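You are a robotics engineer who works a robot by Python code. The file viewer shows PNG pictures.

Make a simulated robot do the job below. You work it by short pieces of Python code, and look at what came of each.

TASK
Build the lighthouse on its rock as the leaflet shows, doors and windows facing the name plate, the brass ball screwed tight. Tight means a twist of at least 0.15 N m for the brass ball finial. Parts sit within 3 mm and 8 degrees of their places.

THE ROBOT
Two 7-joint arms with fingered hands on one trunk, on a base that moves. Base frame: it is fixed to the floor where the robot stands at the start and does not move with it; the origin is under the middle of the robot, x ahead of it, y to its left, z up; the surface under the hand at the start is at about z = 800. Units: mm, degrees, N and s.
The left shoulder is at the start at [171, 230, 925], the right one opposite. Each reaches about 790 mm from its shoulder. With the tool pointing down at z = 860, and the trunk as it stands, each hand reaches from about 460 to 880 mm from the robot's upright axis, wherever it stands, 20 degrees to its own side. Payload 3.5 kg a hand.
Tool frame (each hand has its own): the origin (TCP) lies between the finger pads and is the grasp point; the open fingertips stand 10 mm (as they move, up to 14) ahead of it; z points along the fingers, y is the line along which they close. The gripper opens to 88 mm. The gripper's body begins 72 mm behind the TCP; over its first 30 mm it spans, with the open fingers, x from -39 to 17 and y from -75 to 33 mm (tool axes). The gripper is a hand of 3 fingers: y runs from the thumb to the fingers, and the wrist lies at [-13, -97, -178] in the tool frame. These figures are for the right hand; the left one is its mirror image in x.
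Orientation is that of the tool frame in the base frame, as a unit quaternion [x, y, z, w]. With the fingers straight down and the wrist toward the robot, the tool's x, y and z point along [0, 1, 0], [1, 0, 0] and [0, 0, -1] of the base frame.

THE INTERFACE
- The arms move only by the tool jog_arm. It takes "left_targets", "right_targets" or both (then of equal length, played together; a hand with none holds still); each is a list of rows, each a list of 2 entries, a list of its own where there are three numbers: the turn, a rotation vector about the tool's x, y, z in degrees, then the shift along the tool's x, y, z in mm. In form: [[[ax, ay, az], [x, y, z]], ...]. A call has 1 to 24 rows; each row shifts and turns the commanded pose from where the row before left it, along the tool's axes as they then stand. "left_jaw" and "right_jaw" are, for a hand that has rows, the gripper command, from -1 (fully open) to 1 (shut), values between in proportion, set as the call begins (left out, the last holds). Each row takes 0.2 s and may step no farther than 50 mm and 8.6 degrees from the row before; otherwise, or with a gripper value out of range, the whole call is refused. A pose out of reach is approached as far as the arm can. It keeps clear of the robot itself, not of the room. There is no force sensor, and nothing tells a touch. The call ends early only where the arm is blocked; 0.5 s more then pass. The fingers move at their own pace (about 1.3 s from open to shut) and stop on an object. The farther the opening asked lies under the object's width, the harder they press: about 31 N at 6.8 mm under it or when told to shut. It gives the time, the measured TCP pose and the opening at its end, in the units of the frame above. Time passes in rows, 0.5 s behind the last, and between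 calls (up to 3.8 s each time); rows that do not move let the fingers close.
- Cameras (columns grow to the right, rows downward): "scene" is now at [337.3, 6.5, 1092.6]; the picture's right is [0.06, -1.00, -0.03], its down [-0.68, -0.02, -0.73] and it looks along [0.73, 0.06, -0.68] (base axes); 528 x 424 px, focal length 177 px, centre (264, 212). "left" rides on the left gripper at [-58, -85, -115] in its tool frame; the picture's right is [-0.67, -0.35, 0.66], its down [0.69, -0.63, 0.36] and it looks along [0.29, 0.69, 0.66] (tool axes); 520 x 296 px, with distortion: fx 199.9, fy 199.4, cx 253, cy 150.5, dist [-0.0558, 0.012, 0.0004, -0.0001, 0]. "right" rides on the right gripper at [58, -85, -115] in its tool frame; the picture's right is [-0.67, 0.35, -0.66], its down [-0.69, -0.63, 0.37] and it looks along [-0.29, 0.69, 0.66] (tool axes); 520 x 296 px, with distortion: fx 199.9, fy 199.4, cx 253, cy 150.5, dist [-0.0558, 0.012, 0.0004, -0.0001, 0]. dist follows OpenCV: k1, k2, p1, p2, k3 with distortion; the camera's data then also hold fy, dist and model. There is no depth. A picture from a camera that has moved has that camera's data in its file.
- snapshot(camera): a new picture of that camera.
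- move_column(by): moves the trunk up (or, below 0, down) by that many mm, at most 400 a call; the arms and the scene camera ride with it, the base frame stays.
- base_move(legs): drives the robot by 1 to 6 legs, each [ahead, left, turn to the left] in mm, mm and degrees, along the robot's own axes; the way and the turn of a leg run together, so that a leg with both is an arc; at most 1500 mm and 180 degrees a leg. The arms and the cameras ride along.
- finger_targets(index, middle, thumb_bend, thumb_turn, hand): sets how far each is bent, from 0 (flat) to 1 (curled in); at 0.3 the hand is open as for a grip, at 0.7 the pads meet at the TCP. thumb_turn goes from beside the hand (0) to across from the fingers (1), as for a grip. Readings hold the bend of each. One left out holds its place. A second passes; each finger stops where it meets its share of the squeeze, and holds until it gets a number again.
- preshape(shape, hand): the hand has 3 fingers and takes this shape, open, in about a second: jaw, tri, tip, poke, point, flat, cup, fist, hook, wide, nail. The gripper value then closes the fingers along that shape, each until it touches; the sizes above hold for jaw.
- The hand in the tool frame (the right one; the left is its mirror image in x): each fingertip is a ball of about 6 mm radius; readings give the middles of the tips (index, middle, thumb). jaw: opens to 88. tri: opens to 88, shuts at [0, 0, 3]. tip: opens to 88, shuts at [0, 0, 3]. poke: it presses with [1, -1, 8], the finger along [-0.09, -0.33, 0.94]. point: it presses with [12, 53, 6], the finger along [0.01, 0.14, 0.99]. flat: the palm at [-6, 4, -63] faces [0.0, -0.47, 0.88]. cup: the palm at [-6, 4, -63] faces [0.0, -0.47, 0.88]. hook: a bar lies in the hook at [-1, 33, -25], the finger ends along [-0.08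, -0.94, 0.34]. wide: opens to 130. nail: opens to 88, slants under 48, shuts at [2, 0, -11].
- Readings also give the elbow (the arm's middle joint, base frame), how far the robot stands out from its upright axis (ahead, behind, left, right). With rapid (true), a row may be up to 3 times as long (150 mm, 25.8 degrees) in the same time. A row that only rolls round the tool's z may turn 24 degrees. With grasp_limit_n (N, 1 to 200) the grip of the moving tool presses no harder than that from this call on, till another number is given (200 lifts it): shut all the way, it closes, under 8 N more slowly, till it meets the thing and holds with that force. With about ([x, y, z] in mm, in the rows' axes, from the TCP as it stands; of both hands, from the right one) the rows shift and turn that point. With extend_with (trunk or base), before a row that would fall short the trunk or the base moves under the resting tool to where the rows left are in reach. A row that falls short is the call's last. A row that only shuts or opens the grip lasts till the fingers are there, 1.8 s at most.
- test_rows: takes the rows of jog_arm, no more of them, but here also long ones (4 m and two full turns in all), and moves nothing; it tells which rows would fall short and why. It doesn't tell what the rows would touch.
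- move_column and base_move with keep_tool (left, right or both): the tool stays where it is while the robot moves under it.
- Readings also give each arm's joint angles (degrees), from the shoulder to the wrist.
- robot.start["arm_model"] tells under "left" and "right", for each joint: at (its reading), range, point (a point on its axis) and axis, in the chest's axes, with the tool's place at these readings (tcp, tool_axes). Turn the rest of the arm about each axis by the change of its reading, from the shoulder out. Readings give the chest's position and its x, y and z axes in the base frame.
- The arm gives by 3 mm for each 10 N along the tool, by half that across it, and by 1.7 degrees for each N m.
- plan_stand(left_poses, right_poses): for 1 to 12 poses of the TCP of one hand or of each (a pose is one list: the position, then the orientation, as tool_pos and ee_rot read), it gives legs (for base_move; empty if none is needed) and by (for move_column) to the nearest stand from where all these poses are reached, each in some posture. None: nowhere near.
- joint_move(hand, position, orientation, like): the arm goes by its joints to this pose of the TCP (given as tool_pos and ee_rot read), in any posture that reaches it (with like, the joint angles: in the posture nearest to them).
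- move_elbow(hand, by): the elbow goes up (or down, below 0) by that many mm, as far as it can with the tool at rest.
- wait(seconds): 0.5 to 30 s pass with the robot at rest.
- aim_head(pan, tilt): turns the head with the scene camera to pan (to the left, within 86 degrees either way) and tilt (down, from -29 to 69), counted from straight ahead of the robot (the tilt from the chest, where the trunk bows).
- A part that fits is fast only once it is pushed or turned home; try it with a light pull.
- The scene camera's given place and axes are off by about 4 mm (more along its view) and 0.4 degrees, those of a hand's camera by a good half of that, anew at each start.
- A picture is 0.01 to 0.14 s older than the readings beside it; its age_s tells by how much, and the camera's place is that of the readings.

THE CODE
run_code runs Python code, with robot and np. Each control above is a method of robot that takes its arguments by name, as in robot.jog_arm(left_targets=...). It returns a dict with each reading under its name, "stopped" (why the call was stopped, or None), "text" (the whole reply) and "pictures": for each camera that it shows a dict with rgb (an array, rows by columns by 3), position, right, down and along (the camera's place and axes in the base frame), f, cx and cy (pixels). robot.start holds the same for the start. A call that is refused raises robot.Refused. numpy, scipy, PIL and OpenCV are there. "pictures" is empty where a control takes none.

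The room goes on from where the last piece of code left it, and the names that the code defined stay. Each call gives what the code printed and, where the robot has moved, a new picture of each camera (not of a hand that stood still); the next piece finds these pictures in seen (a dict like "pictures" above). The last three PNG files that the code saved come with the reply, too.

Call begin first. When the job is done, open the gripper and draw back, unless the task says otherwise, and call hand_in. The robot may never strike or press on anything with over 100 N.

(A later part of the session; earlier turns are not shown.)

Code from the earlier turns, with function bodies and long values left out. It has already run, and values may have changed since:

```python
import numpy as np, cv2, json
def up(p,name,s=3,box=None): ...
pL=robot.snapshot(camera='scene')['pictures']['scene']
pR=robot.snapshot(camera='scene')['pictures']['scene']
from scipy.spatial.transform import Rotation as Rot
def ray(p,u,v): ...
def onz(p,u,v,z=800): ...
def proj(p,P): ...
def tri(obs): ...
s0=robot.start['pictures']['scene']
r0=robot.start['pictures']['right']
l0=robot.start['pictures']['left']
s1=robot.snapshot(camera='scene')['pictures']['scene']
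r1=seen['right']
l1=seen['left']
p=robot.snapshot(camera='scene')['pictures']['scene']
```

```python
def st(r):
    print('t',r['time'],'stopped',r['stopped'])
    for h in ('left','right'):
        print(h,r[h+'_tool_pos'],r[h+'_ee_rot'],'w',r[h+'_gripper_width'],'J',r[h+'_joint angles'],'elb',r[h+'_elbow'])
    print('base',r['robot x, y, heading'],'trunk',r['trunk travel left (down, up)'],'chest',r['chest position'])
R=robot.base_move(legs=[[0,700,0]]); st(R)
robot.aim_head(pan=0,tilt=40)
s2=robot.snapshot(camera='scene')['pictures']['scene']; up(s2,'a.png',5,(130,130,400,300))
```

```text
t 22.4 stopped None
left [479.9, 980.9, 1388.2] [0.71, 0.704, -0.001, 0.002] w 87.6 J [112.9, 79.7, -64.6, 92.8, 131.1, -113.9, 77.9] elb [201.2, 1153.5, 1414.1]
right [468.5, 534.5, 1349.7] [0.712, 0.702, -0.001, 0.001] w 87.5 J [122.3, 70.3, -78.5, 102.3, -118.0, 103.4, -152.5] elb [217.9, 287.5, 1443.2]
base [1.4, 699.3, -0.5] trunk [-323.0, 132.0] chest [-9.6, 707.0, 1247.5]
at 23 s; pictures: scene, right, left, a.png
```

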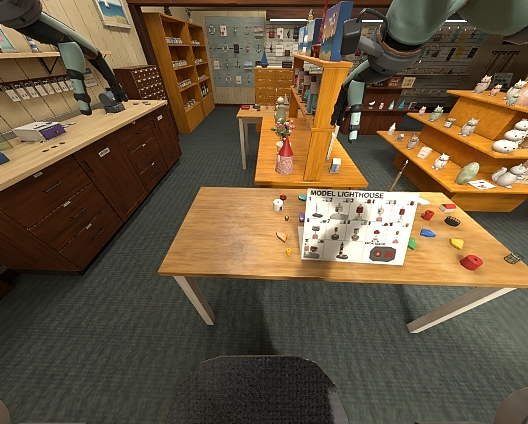

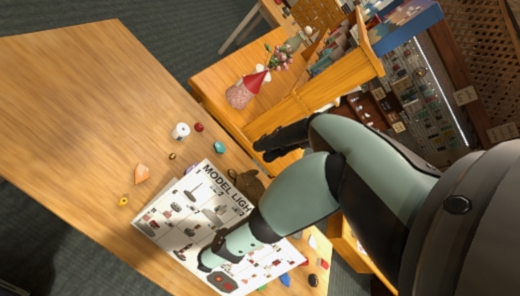

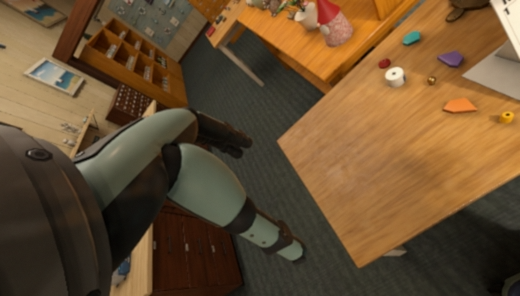

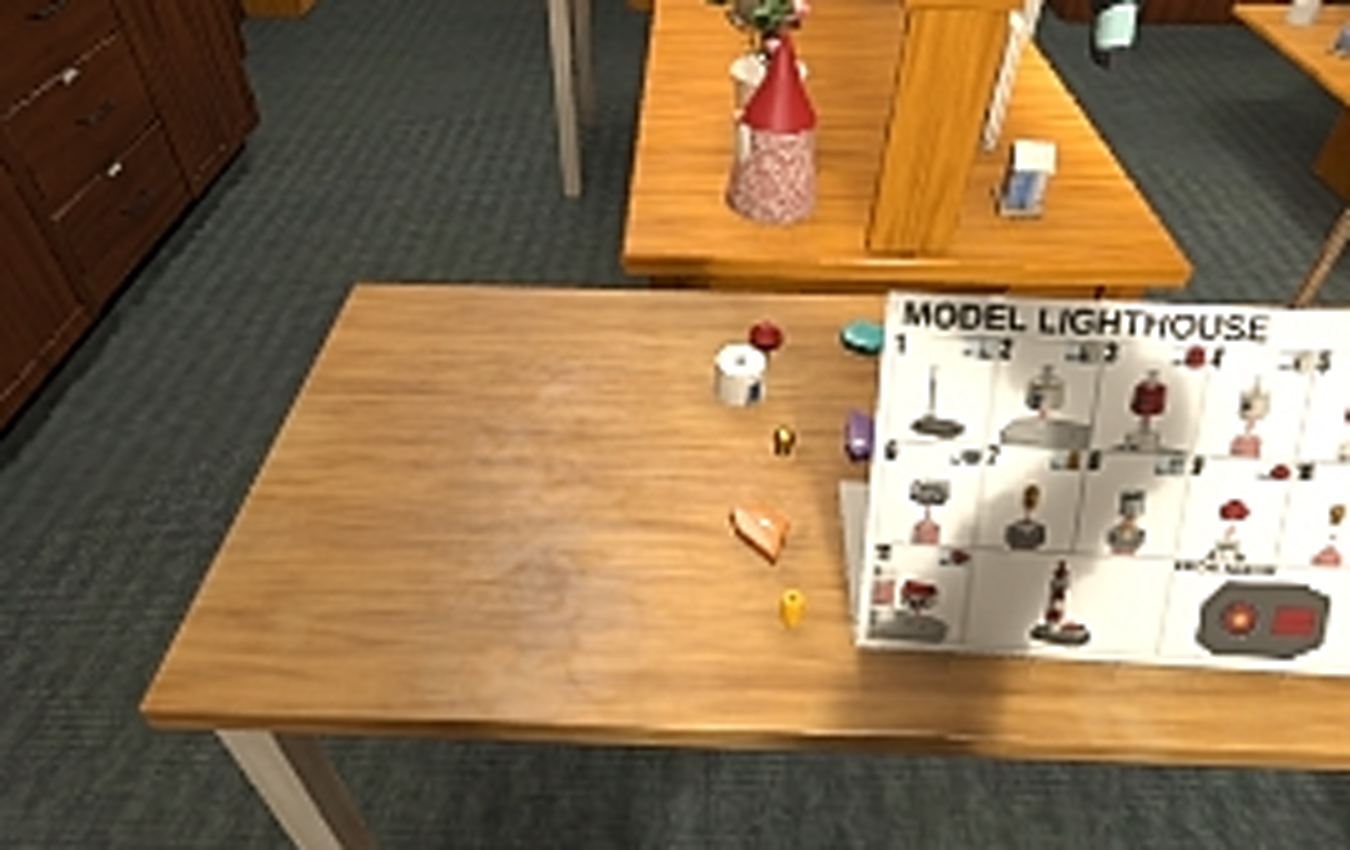

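```python
r2=seen['right']; l2=seen['left']
R=robot.base_move(legs=[[0,-390,0]]); 
R=robot.move_column(by=-300); st(R)
robot.aim_head(pan=0,tilt=5)
s3=robot.snapshot(camera='scene')['pictures']['scene']; up(s3,'a.png',4,(80,90,450,400))
```

```text
t 30.6 stopped None
left [473.3, 591.6, 1089.8] [0.709, 0.706, 0.001, 0.003] w 87.6 J [156.2, 93.3, -65.3, 105.2, 158.7, -142.0, 104.3] elb [279.6, 788.1, 1068.6]
right [462.8, 144.3, 1050.2] [0.71, 0.704, 0.001, 0.002] w 87.5 J [159.7, 80.9, -71.3, 115.4, -121.3, 129.6, -155.9] elb [309.6, -119.8, 1101.7]
base [0.8, 314.0, -0.6] trunk [-23.0, 432.0] chest [113.2, 313.8, 912.6]
at 32 s; pictures: scene, right, left, a.png
```

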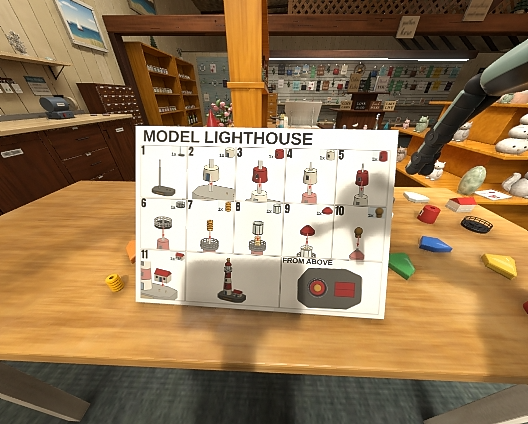

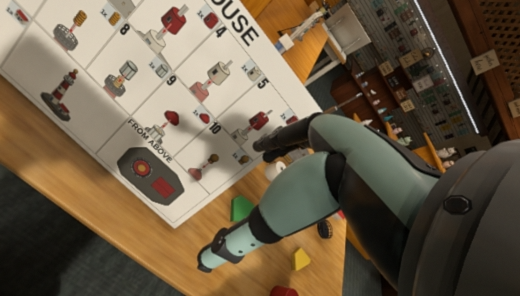

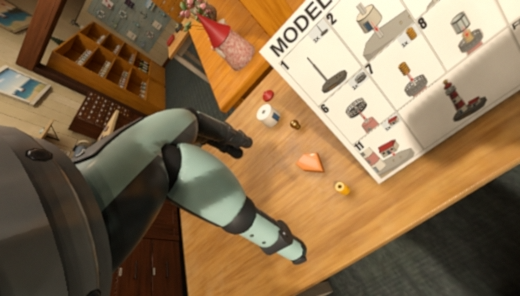

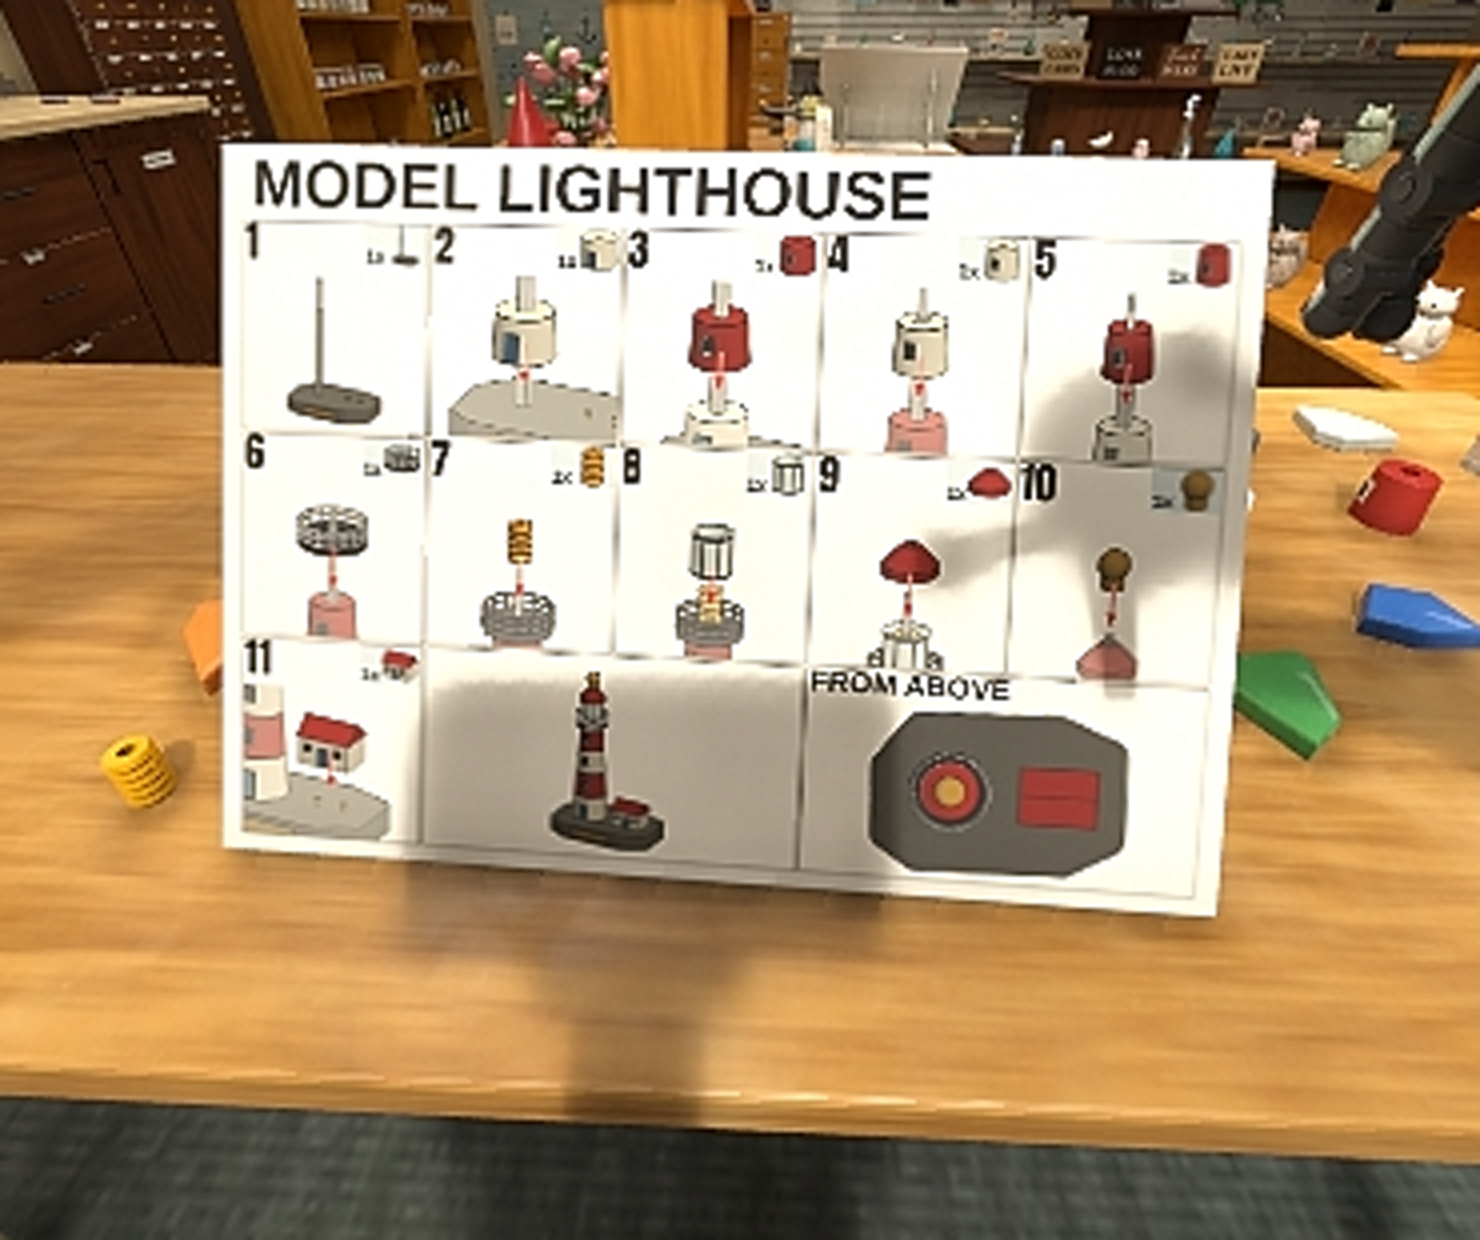

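```python
import time
from scipy.optimize import least_squares
from scipy.spatial.transform import Slerp
AM=robot.start['arm_model']
def fk_chest(h,q):
    m=AM[h]; Rm=np.eye(3); t=np.zeros(3); pts=[]
    for i in range(7):
        a=np.array(m['axis'][i]);a/=np.linalg.norm(a); p=np.array(m['point'][i])
        pts.append(Rm@p+t)
        Ri=Rot.from_rotvec(a*np.radians(q[i]-m['at'][i])).as_matrix()
        t=Rm@(p-Ri@p)+t; Rm=Rm@Ri
    return Rm@np.array(m['tcp'])+t, Rm@np.array(m['tool_axes']).T, np.array(pts)
def fk(h,q,r):
    C=np.array(r['chest axes']).T; c=np.array(r['chest position'])
    p,Rm,pts=fk_chest(h,q)
    return C@p+c, C@Rm, pts@C.T+c
def pose(r,h): return np.array(r[h+'_tool_pos'],float), Rot.from_quat(r[h+'_ee_rot']).as_matrix()
for h in ('left','right'):
    p,Rm,pts=fk(h,R[h+'_joint angles'],R); print(p,pose(R,h)[0]); print(np.round(Rm,3).tolist()); print(pts)
def Rz(a): return Rot.from_euler('z',a,degrees=True).as_matrix()
def Ry(a): return Rot.from_euler('y',a,degrees=True).as_matrix()
def Rx(a): return Rot.from_euler('x',a,degrees=True).as_matrix()
RD=np.array([[0,1,0],[1,0,0],[0,0,-1.]]).T
def side(h,az,tilt):
    # tool z has azimuth az and dips by tilt; index side up; closing axis level
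    c,s=np.cos(np.radians(tilt)),np.sin(np.radians(tilt))
    z=np.array([c,0,-s]); x=np.array([s,0,c])*(1 if h=='right' else -1); y=np.cross(z,x)
    return Rz(az)@np.array([x,y,z]).T
print(side('right',90,90)); print(side('left',-90,90))
print(R.keys())
```

```text
[ 468.5  591.2 1091.7] [ 473.3  591.6 1089.8]
[[0.004, 1.0, 0.012], [1.0, -0.004, -0.002], [-0.002, 0.012, -1.0]]
[[ 145.5  486.3  895.8]
 [ 169.9  542.2  924.3]
 [ 199.1  619.9  959.9]
 [ 278.1  786.8 1065.7]
 [ 315.4  742.2 1142. ]
 [ 369.5  604.7 1268.3]
 [ 403.2  604.5 1224.8]]
[ 457.5  144.6 1051.5] [ 462.8  144.3 1050.2]
[[0.01, 1.0, 0.01], [1.0, -0.011, 0.001], [0.001, 0.01, -1.0]]
[[ 142.8  140.3  895.8]
 [ 165.6   84.1  925.2]
 [ 205.2   17.5  971.6]
 [ 307.5 -118.7 1099.1]
 [ 334.6  -45.7 1155.2]
 [ 358.6  132.8 1228.3]
 [ 392.2  132.6 1184.8]]
[[ 0.  1.  0.]
 [ 1. -0.  0.]
 [ 0.  0. -1.]]
[[-0.  1.  0.]
 [ 1.  0. -0.]
 [-0.  0. -1.]]
dict_keys(['stopped', 'text', 'time', 'left_tool_pos', 'left_ee_rot', 'left_gripper_width', 'left_shape', 'left_bend', 'left_fingertips', 'left_joint angles', 'left_elbow', 'right_tool_pos', 'right_ee_rot', 'right_gripper_width', 'right_shape', 'right_bend', 'right_fingertips', 'right_joint angles', 'right_elbow', 'trunk travel left (down, up)', 'robot x, y, heading', 'stands out', 'chest position', 'chest axes', 'head pan, tilt', 'pictures'])
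at 32 s; pictures: none, as the robot has not moved
```

```python
def ik(h,p,Rt,r,q0=None,w=0.02):
    q0=np.array(r[h+'_joint angles'] if q0 is None else q0,float)
    rg=np.array(AM[h]['range'])
    def f(q):
        pp,RR,_=fk(h,q,r)
        return np.r_[pp-p,200*Rot.from_matrix(RR.T@Rt).as_rotvec(),w*(q-q0)]
    s=least_squares(f,np.clip(q0,rg[:,0]+3.1,rg[:,1]-3.1),bounds=(rg[:,0]+3,rg[:,1]-3),max_nfev=60)
    return s.x,np.linalg.norm(s.fun[:6])
def fake(r,bx,by):
    d=dict(r); d['chest position']=[bx+113.4,by,914.9]; d['chest axes']=robot.start['chest axes']; return d
for az in (0,30,60,90):
  for z in (850,1130):
    F=fake(R,120,100)
    q,e=ik('right',np.array([900,-13,z]),side('right',az,45),F)
    print(az,z,q,round(e,1),fk('right',q,F)[2][[3,5]].ravel())
print(robot.plan_stand(right_poses=[[900,-13,z]+list(Rot.from_matrix(side('right',45,45)).as_quat()) for z in (850,1130)]))
```

```text
0 850 [ 131.8   35.3  -96.4   66.9 -161.   117.6  -56.3] 0.0 [ 584.1 -137.   998.4  765.2   83.8  966.9]
0 1130 [ 153.5   17.6  -92.7   11.3 -154.9  114.   -99.3] 16.1 [ 524.4  -24.6 1084.2  748.    75.5 1234.3]
30 850 [ 123.    52.5  -84.    87.2 -161.    93.1  -63. ] 0.0 [ 571.2 -232.4  977.9  734.9    3.5  966.9]
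30 1130 [ 149.3   40.1  -76.5   44.4 -148.9  103.3 -104.5] 0.0 [ 538.7 -142.7 1096.1  734.8    3.5 1246.8]
60 850 [ 102.3   57.9  -55.2   87.8 -148.8   70.3  -95.3] 0.0 [ 554.6 -284.   905.5  748.7  -81.3  966.8]
60 1130 [ 142.6   47.9  -63.7   45.9 -128.6   87.6 -128.3] 0.0 [ 545.3 -189.6 1075.1  748.7  -81.2 1246.7]
90 850 [ 100.2   55.7  -48.4   69.8 -106.7   59.3 -148.5] 0.0 [ 557.4 -278.4  895.3  803.1 -147.7  966.8]
90 1130 [ 144.6   45.1  -72.4   25.2  -89.8   83.  -169. ] 15.0 [ 546.2 -172.7 1079.4  785.5 -144.3 1235.8]
{'stopped': None, 'text': 'legs: [[225.0, -75.0, 0.0]]\nby: 0.0', 'legs': [[225.0, -75.0, 0.0]], 'by': 0.0, 'pictures': {}}
at 32 s; pictures: scene
```

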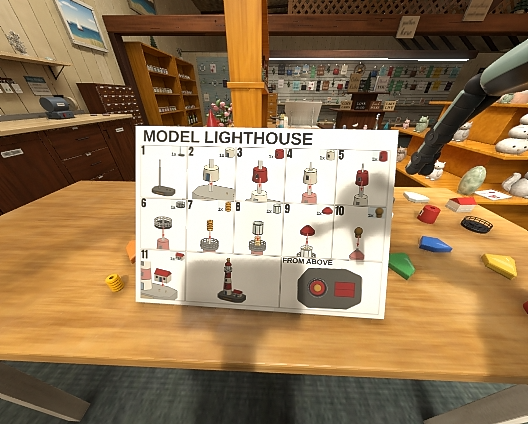

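```python
def rows_for(p0,R0,p1,R1,step=25,astep=5):
    rv=Rot.from_matrix(R0.T@R1).as_rotvec(degrees=True)
    n=max(1,int(np.ceil(max(np.linalg.norm(p1-p0)/step,np.linalg.norm(rv)/astep))))
    rows=[];Rc=R0.copy()
    for i in range(n):
        rows.append([(rv/n).tolist(),(Rc.T@(p1-p0)/n).tolist()])
        Rc=Rc@Rot.from_rotvec(rv/n,degrees=True).as_matrix()
    return rows
Z=[[0,0,0],[0,0,0]]
def jog(h,rows,jaw=None,**kw):
    global R
    for i in range(0,len(rows),24):
        a={h+'_targets':rows[i:i+24]}
        if jaw is not None: a[h+'_jaw']=jaw
        R=robot.jog_arm(**a,**kw)
        if R['stopped']: print('STOPPED',R['stopped']); break
    return R
def err(h,p,Rt):
    pm,Rm=pose(R,h); return pm-p, Rot.from_matrix(Rm@Rt.T).as_rotvec(degrees=True)
def test(h,p,Rt):
    p0,R0=pose(R,h); rows=rows_for(p0,R0,np.array(p,float),Rt,40,8)
    if len(rows)>24: rows=rows_for(p0,R0,np.array(p,float),Rt,100,20)
    t=robot.test_rows(**{h+'_targets':rows}); return t['text']
def go(h,p=None,Rt=None,step=25,astep=5,jaw=None,quiet=False,**kw):
    p0,R0=pose(R,h)
    p=p0 if p is None else np.array(p,float); Rt=R0 if Rt is None else Rt
    jog(h,rows_for(p0,R0,p,Rt,step,astep),jaw,**kw)
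    e=err(h,p,Rt)
    if not quiet: print(h,'at',pose(R,h)[0],'err',e[0],np.round(e[1],2).tolist(),'w',R[h+'_gripper_width'],'elb',R[h+'_elbow'],'J',np.round(R[h+'_joint angles']).astype(int).tolist())
    return R['stopped'] is None
def snap(c): return robot.snapshot(camera=c)['pictures'][c]
R=robot.wait(seconds=0.5)
print(test('left',[440,592,1200],RD))
go('left',[440,592,1200],RD)
go('right',[463,100,1180],RD)
print(R['pictures'].keys(), R['stands out'])
```

```text
left hand would fall short: row 2, 3 (row 2: joint 1, 5 at its end (1 is at the shoulder); short by 39.0 mm and 0.0 degrees; another posture of the arm reaches the last pose; with extend_with the robot looks for a place from which the rows are in reach)
left fingertips at the last pose, as now bent (base frame): [[487.0, 586.0, 1200.0], [488.0, 600.0, 1199.0], [388.0, 591.0, 1201.0]]
left at [ 463.7  589.6 1128. ] err [ 23.7  -2.4 -72. ] [-0.24, -0.24, -0.32] w 87.6 elb [273.4, 775.0, 1089.8] J [169, 90, -75, 98, 166, -149, 107]
right at [ 463.3  122.9 1115.9] err [  0.3  22.9 -64.1] [0.0, -0.16, -0.49] w 87.5 elb [289.0, -110.8, 1125.7] J [171, 79, -78, 101, -125, 138, -172]
dict_keys([]) [529.0, 249.0, 530.0, 489.0]
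at 36 s; pictures: scene, right, left
```

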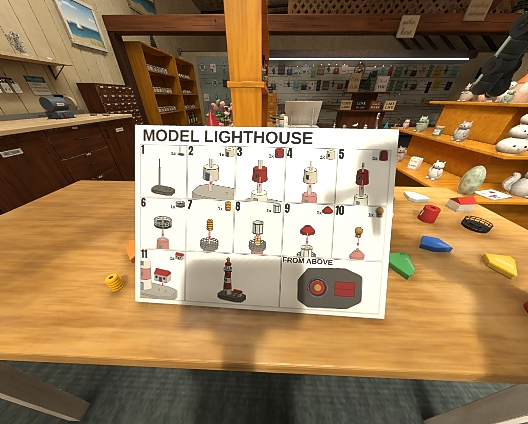

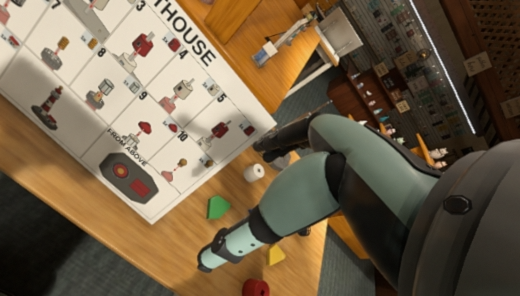

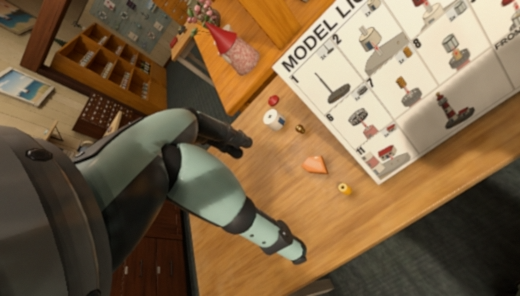

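```python
print(R['text'][:600])
R=robot.move_column(by=100); st(R); print(R['chest axes'],R['stands out'])
print(snap('scene')['position'])
CH100=(np.array(R['chest position'])-[0,314,0],R['chest axes'])
```

```text
time: 35.6
left_tool_pos: [463.6, 589.6, 1128.1]
left_ee_rot: [0.709, 0.705, 0.0, 0.003]
left_gripper_width: 87.6
left_shape: jaw
left_bend: [0.3, 0.3, 0.3, 0.97]
left_fingertips: [[-4.8, 49.4, 1.8], [9.4, 50.6, 3.7], [-0.9, -49.9, 1.0]]
left_joint angles: [168.8, 89.6, -74.6, 97.5, 165.7, -148.8, 107.1]
left_elbow: [273.4, 775.0, 1089.8]
right_tool_pos: [463.3, 122.9, 1115.9]
right_ee_rot: [0.71, 0.704, 0.001, 0.001]
right_gripper_width: 87.5
right_shape: jaw
right_bend: [0.3, 0.3, 0.3, 0.97]
right_fingertips: [[4.7, 48.8, 2.1], [-9.3, 50.4, 3.2], [-0.1, -49.6, 0.2]]
right_joint angles: [170.
t 37.4 stopped None
left [463.5, 589.9, 1227.3] [0.709, 0.705, -0.001, -0.001] w 87.6 J [149.1, 88.1, -76.3, 96.7, 148.9, -128.8, 89.2] elb [225.7, 769.9, 1221.7]
right [465.4, 122.6, 1215.0] [0.711, 0.703, 0.003, -0.002] w 87.5 J [152.4, 77.8, -80.6, 99.8, -117.4, 121.4, -165.4] elb [244.7, -111.6, 1250.6]
base [0.8, 314.0, -0.6] trunk [-123.0, 332.0] chest [60.4, 313.6, 1036.8]
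[[0.9571, -0.0073, -0.2895], [0.0076, 1.0, -0.0002], [0.2895, -0.002, 0.9572]] [532.0, 238.0, 526.0, 486.0]
[ 248.9  312.8 1268.2]
at 37 s; pictures: scene, right, left
```

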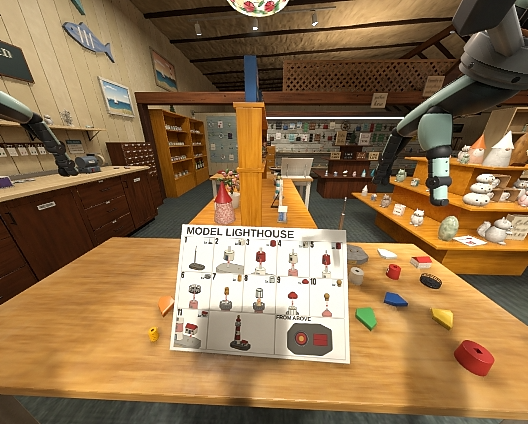

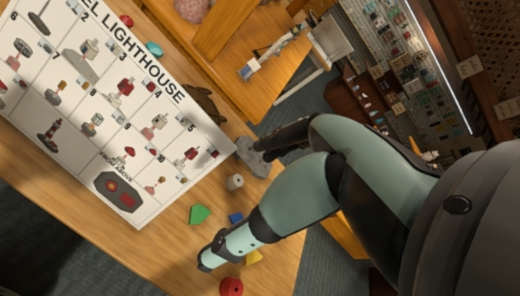

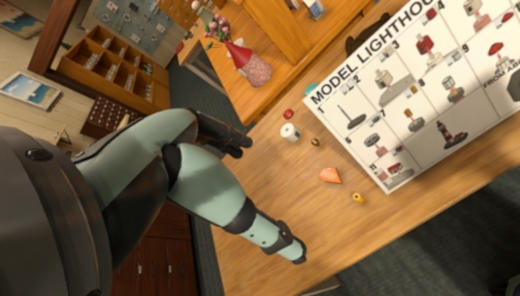

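```python
def base_to(x,y,hd=0,**kw):
    global R
    bx,by,bh=R['robot x, y, heading']
    d=Rz(-bh)@np.array([x-bx,y-by,0])
    t0=R['time']
    R=robot.base_move(legs=[[float(d[0]),float(d[1]),float(hd-bh)]],**kw)
    print('base',R['robot x, y, heading'],'stopped',R['stopped'],'dt',round(R['time']-t0,1))
base_to(0,60)
base_to(100,60)
robot.aim_head(pan=0,tilt=60)
print(R['text'])
```

```text
base [-1.6, 64.9, 0.4] stopped None dt 1.9
base [100.7, 54.2, -0.2] stopped None dt 1.8
time: 41.1
left_tool_pos: [561.6, 332.6, 1229.5]
left_ee_rot: [0.707, 0.707, 0.001, 0.001]
left_gripper_width: 87.6
left_shape: jaw
left_bend: [0.3, 0.3, 0.3, 0.97]
left_fingertips: [[-4.8, 49.4, 1.8], [9.4, 50.6, 3.7], [-0.9, -49.9, 1.0]]
left_joint angles: [149.5, 88.2, -76.3, 96.8, 149.2, -129.0, 89.5]
left_elbow: [324.6, 513.4, 1218.7]
right_tool_pos: [566.5, -134.7, 1217.8]
right_ee_rot: [0.709, 0.706, 0.001, 0.001]
right_gripper_width: 87.5
right_shape: jaw
right_bend: [0.3, 0.3, 0.3, 0.97]
right_fingertips: [[4.7, 48.8, 2.1], [-9.3, 50.4, 3.2], [-0.1, -49.6, 0.2]]
right_joint angles: [152.9, 77.7, -80.8, 99.8, -117.6, 121.8, -165.7]
right_elbow: [350.4, -364.2, 1249.5]
trunk travel left (down, up): [-123.0, 332.0]
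robot x, y, heading: [100.7, 54.2, -0.2]
stands out: [528.0, 254.0, 526.0, 485.0]
chest position: [161.5, 54.9, 1035.9]
chest axes: [[0.9576, -0.0022, -0.2882], [0.0022, 1.0, -0.0002], [0.2882, -0.0004, 0.9576]]
head pan, tilt: [0.0, 5.0]
at 43 s; pictures: scene, right, left
```

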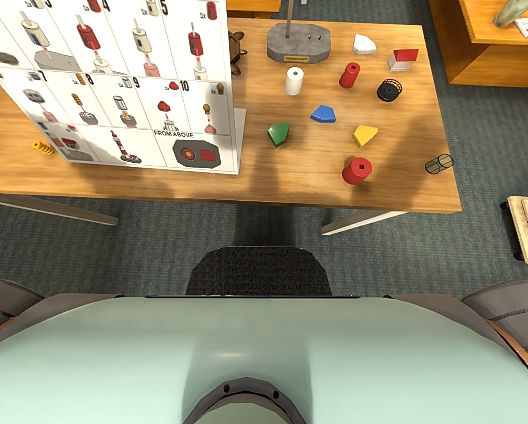

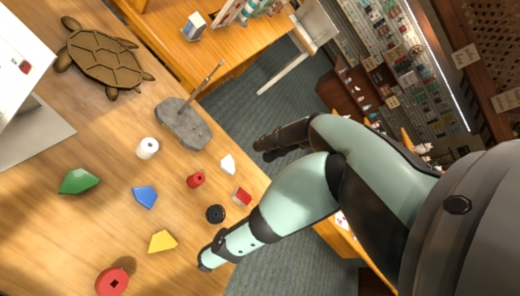

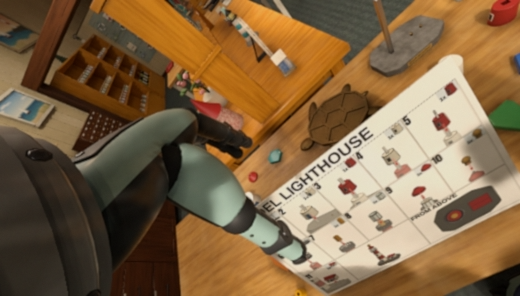

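```python
def go(h,p=None,Rt=None,step=25,astep=5,jaw=None,quiet=False,check=True,**kw):
    p0,R0=pose(R,h)
    p=p0 if p is None else np.array(p,float); Rt=R0 if Rt is None else Rt
    if check:
        t=test(h,p,Rt)
        if 'fall short' in t and 'would fall short' in t: raise Exception(t)
    jog(h,rows_for(p0,R0,p,Rt,step,astep),jaw,**kw)
    e=err(h,p,Rt)
    if not quiet: print(h,'at',pose(R,h)[0],'err',e[0],np.round(e[1],2).tolist(),'w',R[h+'_gripper_width'],'elb',R[h+'_elbow'],'J',np.round(R[h+'_joint angles']).astype(int).tolist())
    if R['stopped']: raise Exception('stopped '+str(R['stopped']))
robot.aim_head(pan=-10,tilt=25)
print(test('right',[680,-150,1050],side('right',45,45)))
go('right',[680,-150,1050],side('right',45,45))
V=[]  # right camera views with readings
def view(name=None,s=3,cam='right'):
    r=robot.snapshot(camera=cam); p=dict(r['pictures'][cam]); 
    p['tool']=pose(R,cam if cam!='scene' else 'right'); V.append(p)
    if name: up(p,name,s)
    print('view',len(V)-1,cam)
    return p
p=view('a.png'); print(robot.snapshot(camera='right').keys())
```

```text
every row is in reach
right fingertips at the last pose, as now bent (base frame): [[719.0, -181.0, 1052.0], [713.0, -189.0, 1041.0], [646.0, -114.0, 1049.0]]
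right at [ 681.3 -150.1 1049.3] err [ 1.3 -0.1 -0.7] [0.36, -0.21, 0.17] w 87.5 elb [368.2, -423.9, 1145.8] J [113, 88, -73, 127, -144, 85, -71]
view 0 right
dict_keys(['stopped', 'text', 'taken', 'pictures'])
at 48 s; pictures: scene, right, a.png
```

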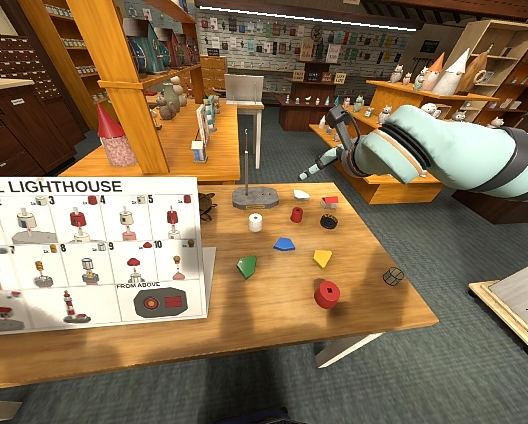

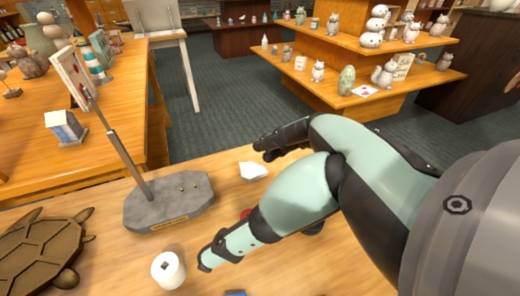

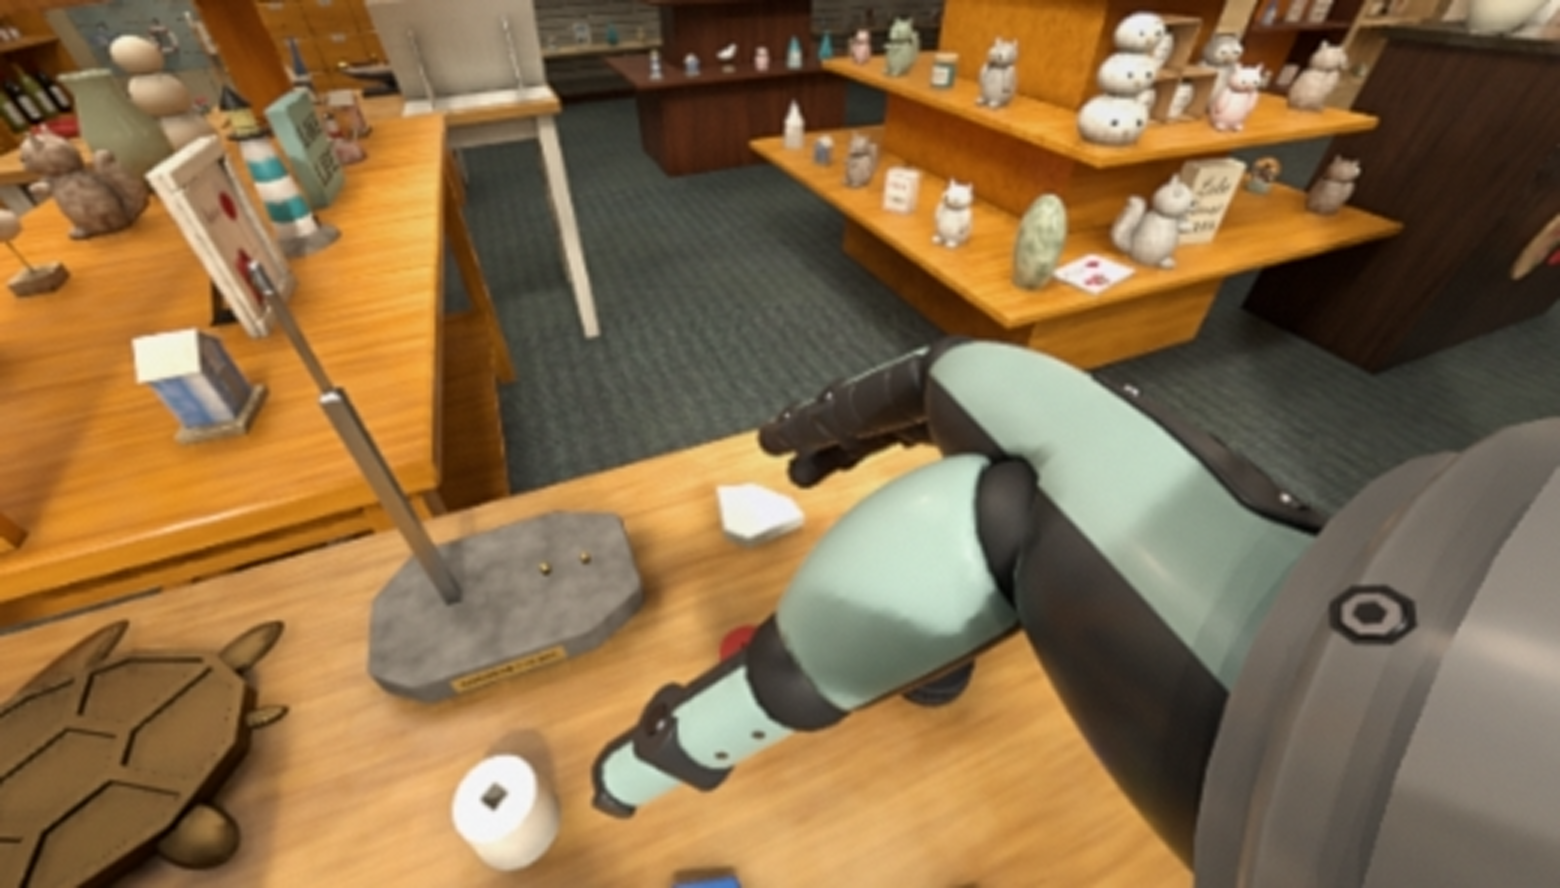

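```python
base_to(170,60)
go('right',[790,-130,1020],side('right',45,45)); view('a.png')
go('right',[850,-160,1000],side('right',80,50)); view('b.png')
go('right',[780,-80,960],side('right',20,45)); view('c.png')
for p in V:
    t,Rt=p['tool']; print(Rt.T@(p['position']-t), np.round(Rt.T@p['along'],4).tolist(),np.round(Rt.T@p['right'],4).tolist())
```

```text
base [170.9, 64.0, 0.3] stopped None dt 1.7
right at [ 790.1 -131.9 1019.3] err [ 0.1 -1.9 -0.7] [0.01, -0.19, 0.02] w 87.5 elb [466.8, -400.0, 1130.6] J [109, 81, -75, 120, -149, 82, -69]
view 1 right
right at [ 850.4 -159.1  999.9] err [ 0.4  0.9 -0.1] [-0.31, 0.13, -0.24] w 87.5 elb [479.3, -402.2, 1101.6] J [100, 79, -70, 90, -97, 50, -133]
view 2 right
right at [778.6 -79.  961.4] err [-1.4  1.   1.4] [0.12, -0.14, 0.24] w 87.7 elb [536.2, -300.4, 1159.7] J [123, 58, -97, 118, -163, 113, -44]
view 3 right
[  55.9  -85.8 -114.4] [-0.2862, 0.6937, 0.661] [-0.6704, 0.348, -0.6554]
[  58.   -85.7 -113.1] [-0.2858, 0.694, 0.6609] [-0.6708, 0.3476, -0.6552]
[  57.3  -86.1 -114.2] [-0.2834, 0.693, 0.6629] [-0.6709, 0.3506, -0.6534]
[  56.8  -84.4 -112.8] [-0.286, 0.6944, 0.6602] [-0.6689, 0.3488, -0.6565]
at 56 s; pictures: scene, right, left, a.png, b.png, c.png
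```

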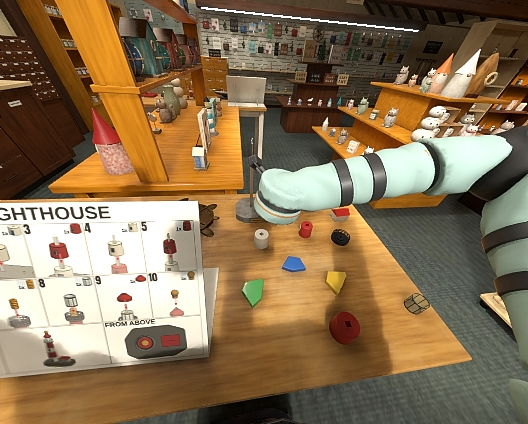

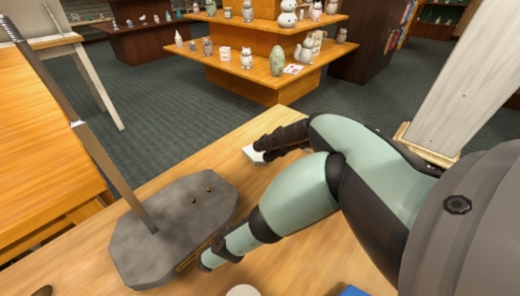

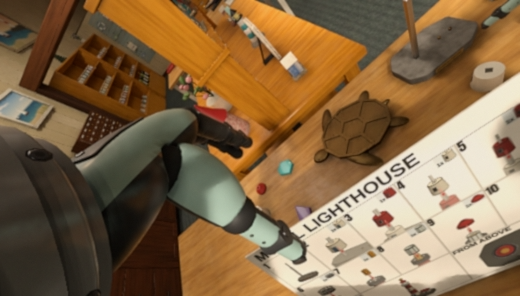

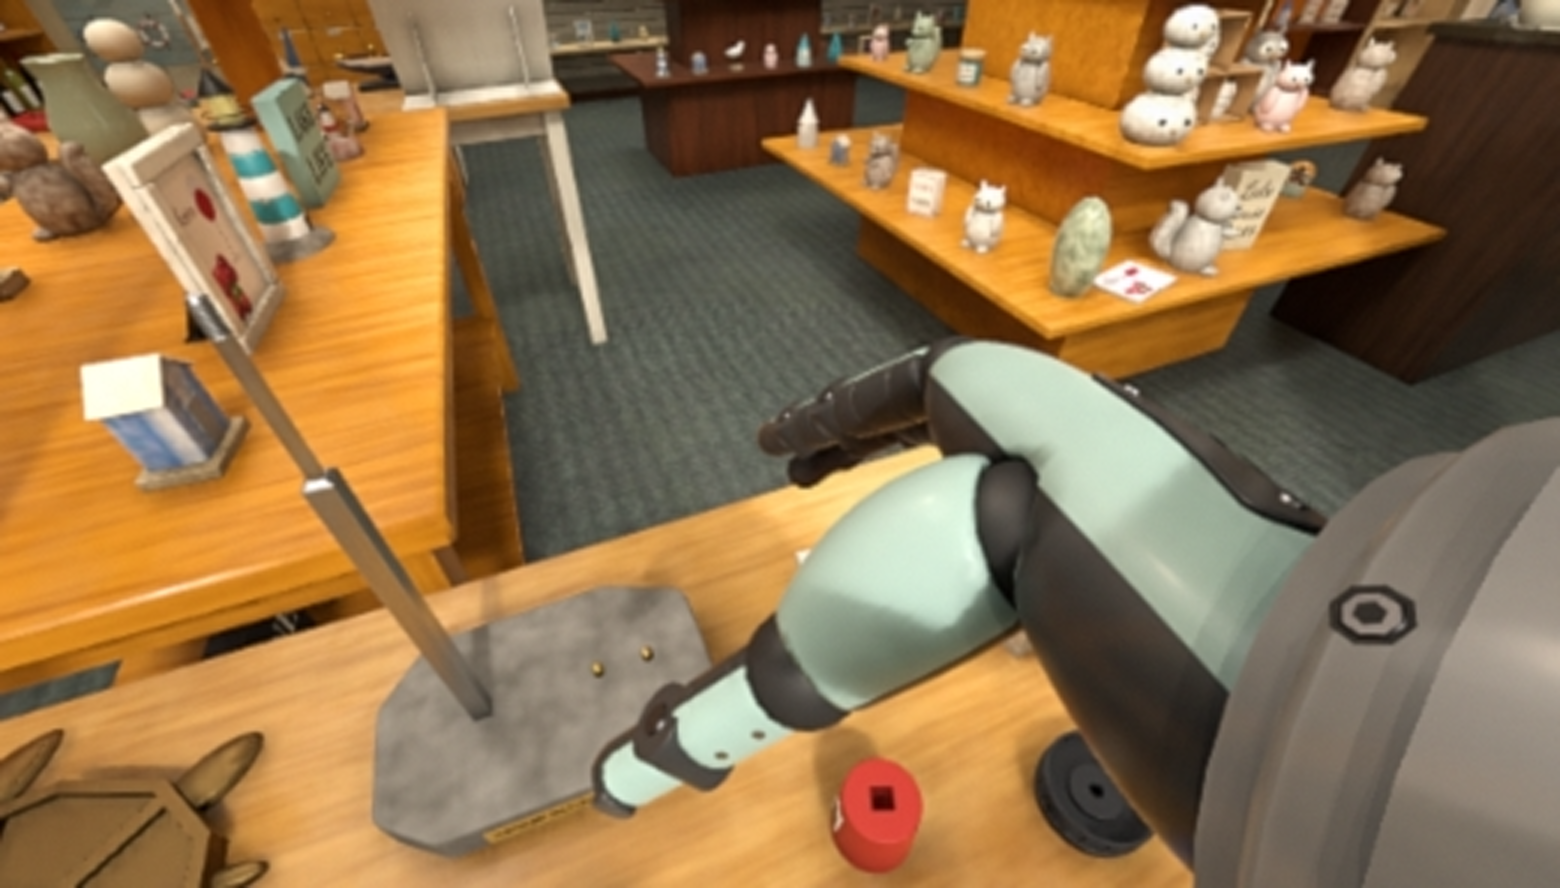

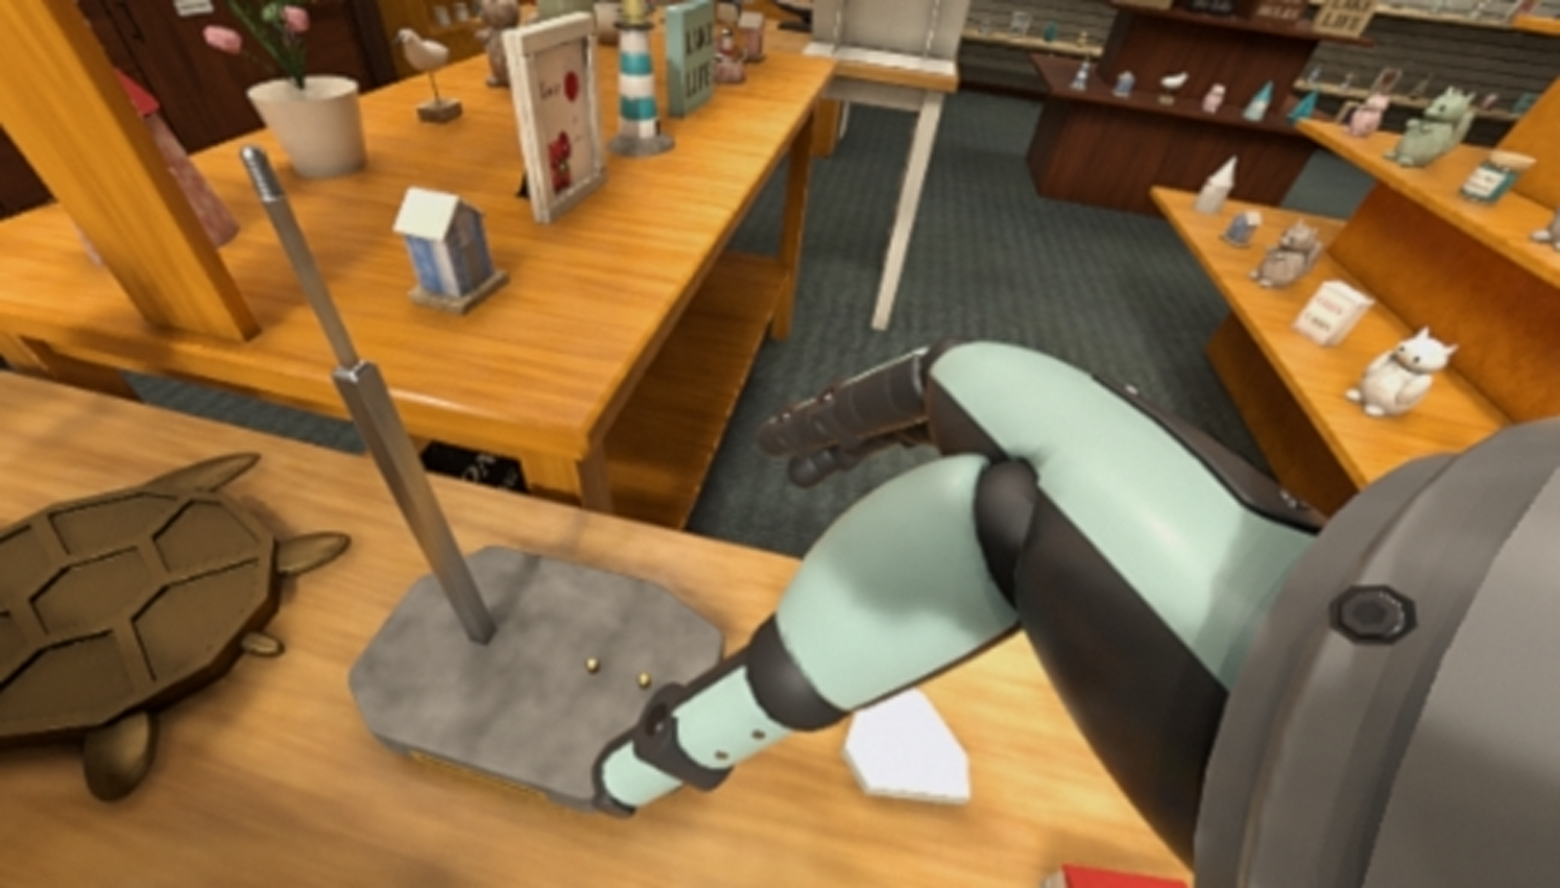

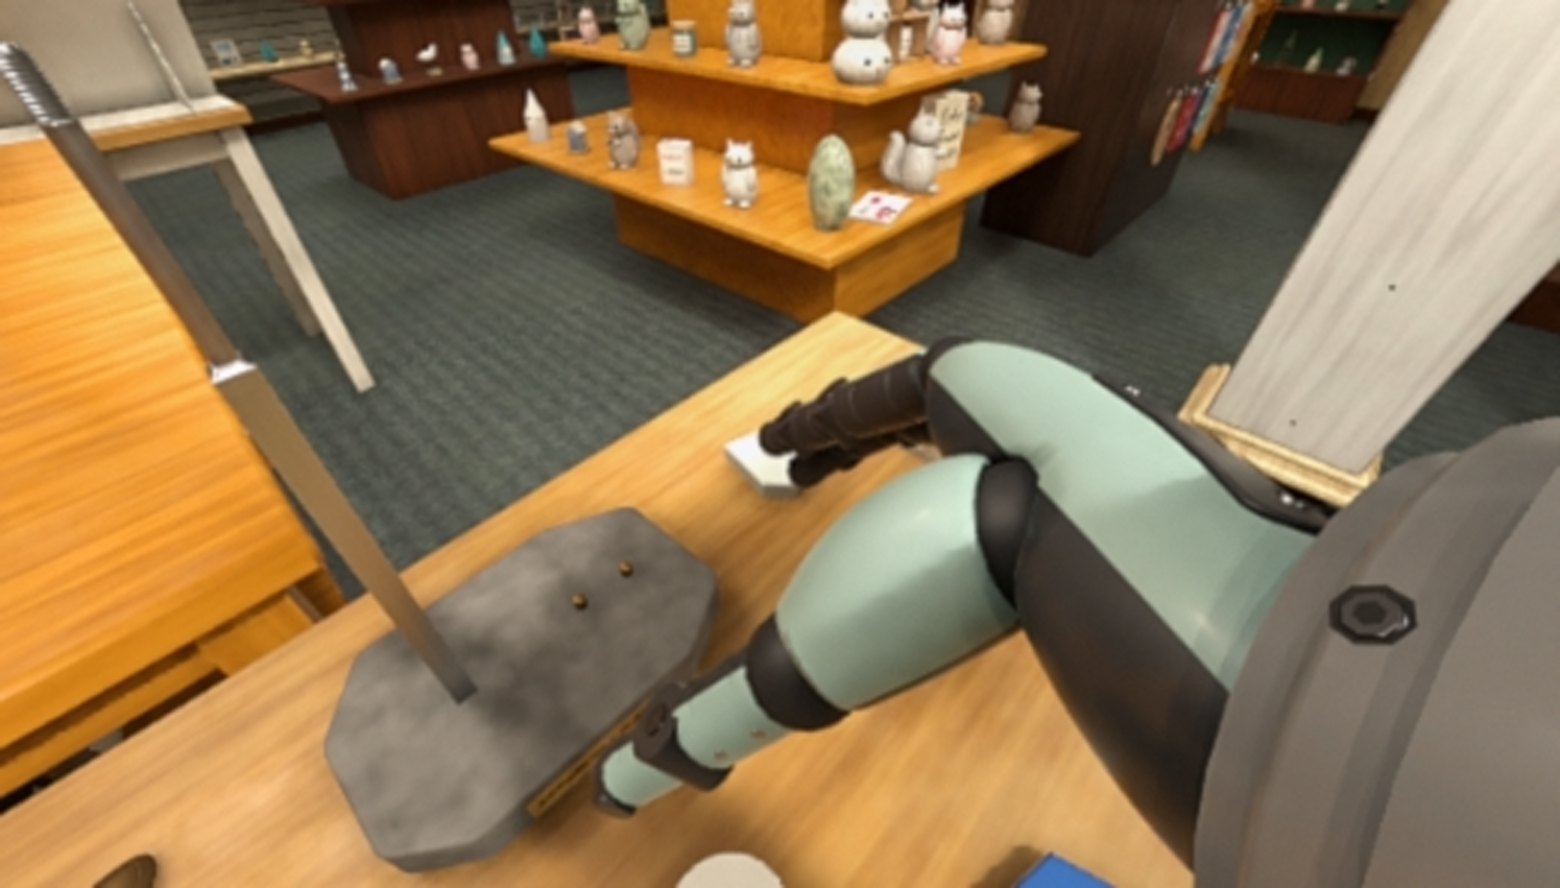

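```python
np.set_printoptions(precision=2,suppress=True,linewidth=160)
for i in range(8):
    jog('right',[[[0,0,0],[0,0,(1 if i%2 else -1)*0.5]]])
    p=snap('right'); t,Rt=pose(R,'right')
    print(t,R['right_ee_rot'],p['position'],np.round(p['along'],4).tolist(),Rt.T@(p['position']-t))
for i in range(3):
    R=robot.wait(seconds=0.5)
    p=snap('right'); t,Rt=pose(R,'right')
    print(t,R['right_ee_rot'],p['position'],np.round(p['along'],4).tolist(),Rt.T@(p['position']-t))
```

```text
[778.8 -79.4 960.7] [0.909, 0.161, 0.378, -0.068] [ 712.   -11.7 1082. ] [0.49, -0.5577, -0.6701] [  58.14  -86.79 -113.35]
[780.8 -79.5 959.6] [0.909, 0.162, 0.378, -0.068] [ 712.6  -13.4 1082.6] [0.4901, -0.5571, -0.6704] [  58.17  -85.75 -115.81]
[779.6 -80.7 960.2] [0.909, 0.161, 0.378, -0.068] [ 712.3  -13.1 1082.5] [0.4903, -0.5578, -0.6697] [  58.49  -86.87 -114.41]
[780.2 -80.3 960.3] [0.909, 0.162, 0.378, -0.068] [ 713.9  -13.9 1080.1] [0.4885, -0.5584, -0.6705] [  57.23  -85.37 -112.22]
[779.3 -79.7 962.2] [0.909, 0.162, 0.378, -0.068] [ 712.9  -13.2 1082.8] [0.4903, -0.5588, -0.6689] [  57.76  -85.5  -112.82]
[779.8 -79.5 962. ] [0.909, 0.162, 0.378, -0.068] [ 713.4  -13.1 1082.7] [0.4904, -0.5586, -0.6689] [  57.8   -85.41 -112.92]
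[778.7 -79.8 962. ] [0.909, 0.162, 0.378, -0.068] [ 711.3  -13.1 1082.1] [0.4915, -0.5583, -0.6684] [  56.79  -86.04 -113.09]
[778.6 -80.2 962.4] [0.909, 0.162, 0.378, -0.068] [ 711.2  -13.5 1082.5] [0.4914, -0.5584, -0.6684] [  56.79  -86.04 -113.09]
[778.6 -80.2 962.3] [0.909, 0.162, 0.378, -0.068] [ 711.3  -13.5 1082.5] [0.4912, -0.5585, -0.6684] [  56.93  -86.   -113.09]
[778.7 -80.2 962.3] [0.909, 0.162, 0.378, -0.068] [ 711.3  -13.4 1082.4] [0.4912, -0.5586, -0.6684] [  56.81  -86.13 -113.06]
[778.7 -80.2 962.3] [0.909, 0.162, 0.378, -0.068] [ 711.3  -13.4 1082.4] [0.4912, -0.5585, -0.6684] [  56.81  -86.13 -113.06]
at 64 s; pictures: scene
```

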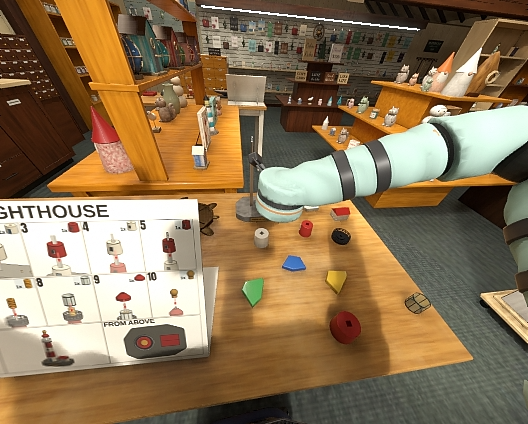

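```python
CAMP={'right':np.array([57.4,-85.8,-113.5]),'left':np.array([-57.4,-85.8,-113.5])}
def camR(p): return np.array([p['right'],p['down'],p['along']]).T
CAMR={'right':Rot.from_matrix([p['tool'][1].T@camR(p) for p in V[:4]]).mean().as_matrix(),
      'left':pose(robot.start,'left')[1].T@camR(l0)}
def lookpose(h,T,az,tilt,dist,px=None):
    Rt=side(h,az,tilt)
    if px is None: px=(175,170) if h=='right' else (331,170)
    d=np.array([(px[0]-253)/200,(px[1]-150.5)/200,1]);d/=np.linalg.norm(d)
    return np.array(T,float)-Rt@(CAMP[h]+dist*CAMR[h]@d),Rt
for a in [([745,-26,825],45,45,240),([745,-26,825],95,50,240),([767,-176,825],45,45,240),([767,-176,825],0,45,240),([800,-310,820],30,45,270),([800,-310,820],80,55,270)]:
    p,Rt=lookpose('right',*a); q,e=ik('right',p,Rt,R); print(p,q.round(),round(e,1),fk('right',q,R)[2][[3,5]].ravel().round())
go('right',*lookpose('right',[745,-26,825],45,45,250)); view('a.png')
go('right',*lookpose('right',[745,-26,825],95,50,250)); view('b.png')
go('right',*lookpose('right',[767,-176,825],45,45,250)); view('c.png')
```

```text
[659.63 -76.4  868.4 ] [ 152.   42. -144.  141. -161.   72.    7.] 27.2 [ 503. -207. 1263.  512.  -78. 1007.]
[ 728.37 -119.66  876.61] [ 100.   88.  -95.  115.  -95.   20. -125.] 0.1 [ 439. -429. 1103.  643. -252. 1005.]
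[ 681.63 -226.4   868.4 ] [  24.   95.  -15.  137. -161.   65.  -65.] 14.6 [ 336. -475. 1042.  527. -264.  998.]
[ 671.   -151.27  868.4 ] [ 128.   53. -120.  134. -161.  123.   -9.] 0.0 [ 547. -274. 1171.  536.  -54.  985.]
[ 682.9  -333.1   883.94] [  38.  117.  -39.  134. -161.   54.  -38.] 10.4 [ 311. -453. 1150.  525. -319. 1012.]
[ 744.65 -401.93  902.58] [ 128.   96. -144.   76. -161.  -45.  -26.] 26.9 [ 391. -441. 1138.  640. -520. 1019.]
Traceback (most recent call last):
  File "code18", line 13, in <module>
    go('right',*lookpose('right',[745,-26,825],45,45,250)); view('a.png')
    ~~^^^^^^^^^^^^^^^^^^^^^^^^^^^^^^^^^^^^^^^^^^^^^^^^^^^^
  File "code15", line 7, in go
    if 'fall short' in t and 'would fall short' in t: raise Exception(t)
                                                      ^^^^^^^^^^^^^^^^^^
Exception: right hand would fall short: row 4 (row 4: joint 3, 5 at its end (1 is at the shoulder); short by 39.0 mm and 6.0 degrees; the last pose is in reach with the trunk moved by 50.0 mm; with extend_with the robot looks for a place from which the rows are in reach)
right fingertips at the last pose, as now bent (base frame): [[691.0, -107.0, 876.0], [686.0, -114.0, 865.0], [619.0, -40.0, 873.0]]
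at 64 s; pictures: scene
```

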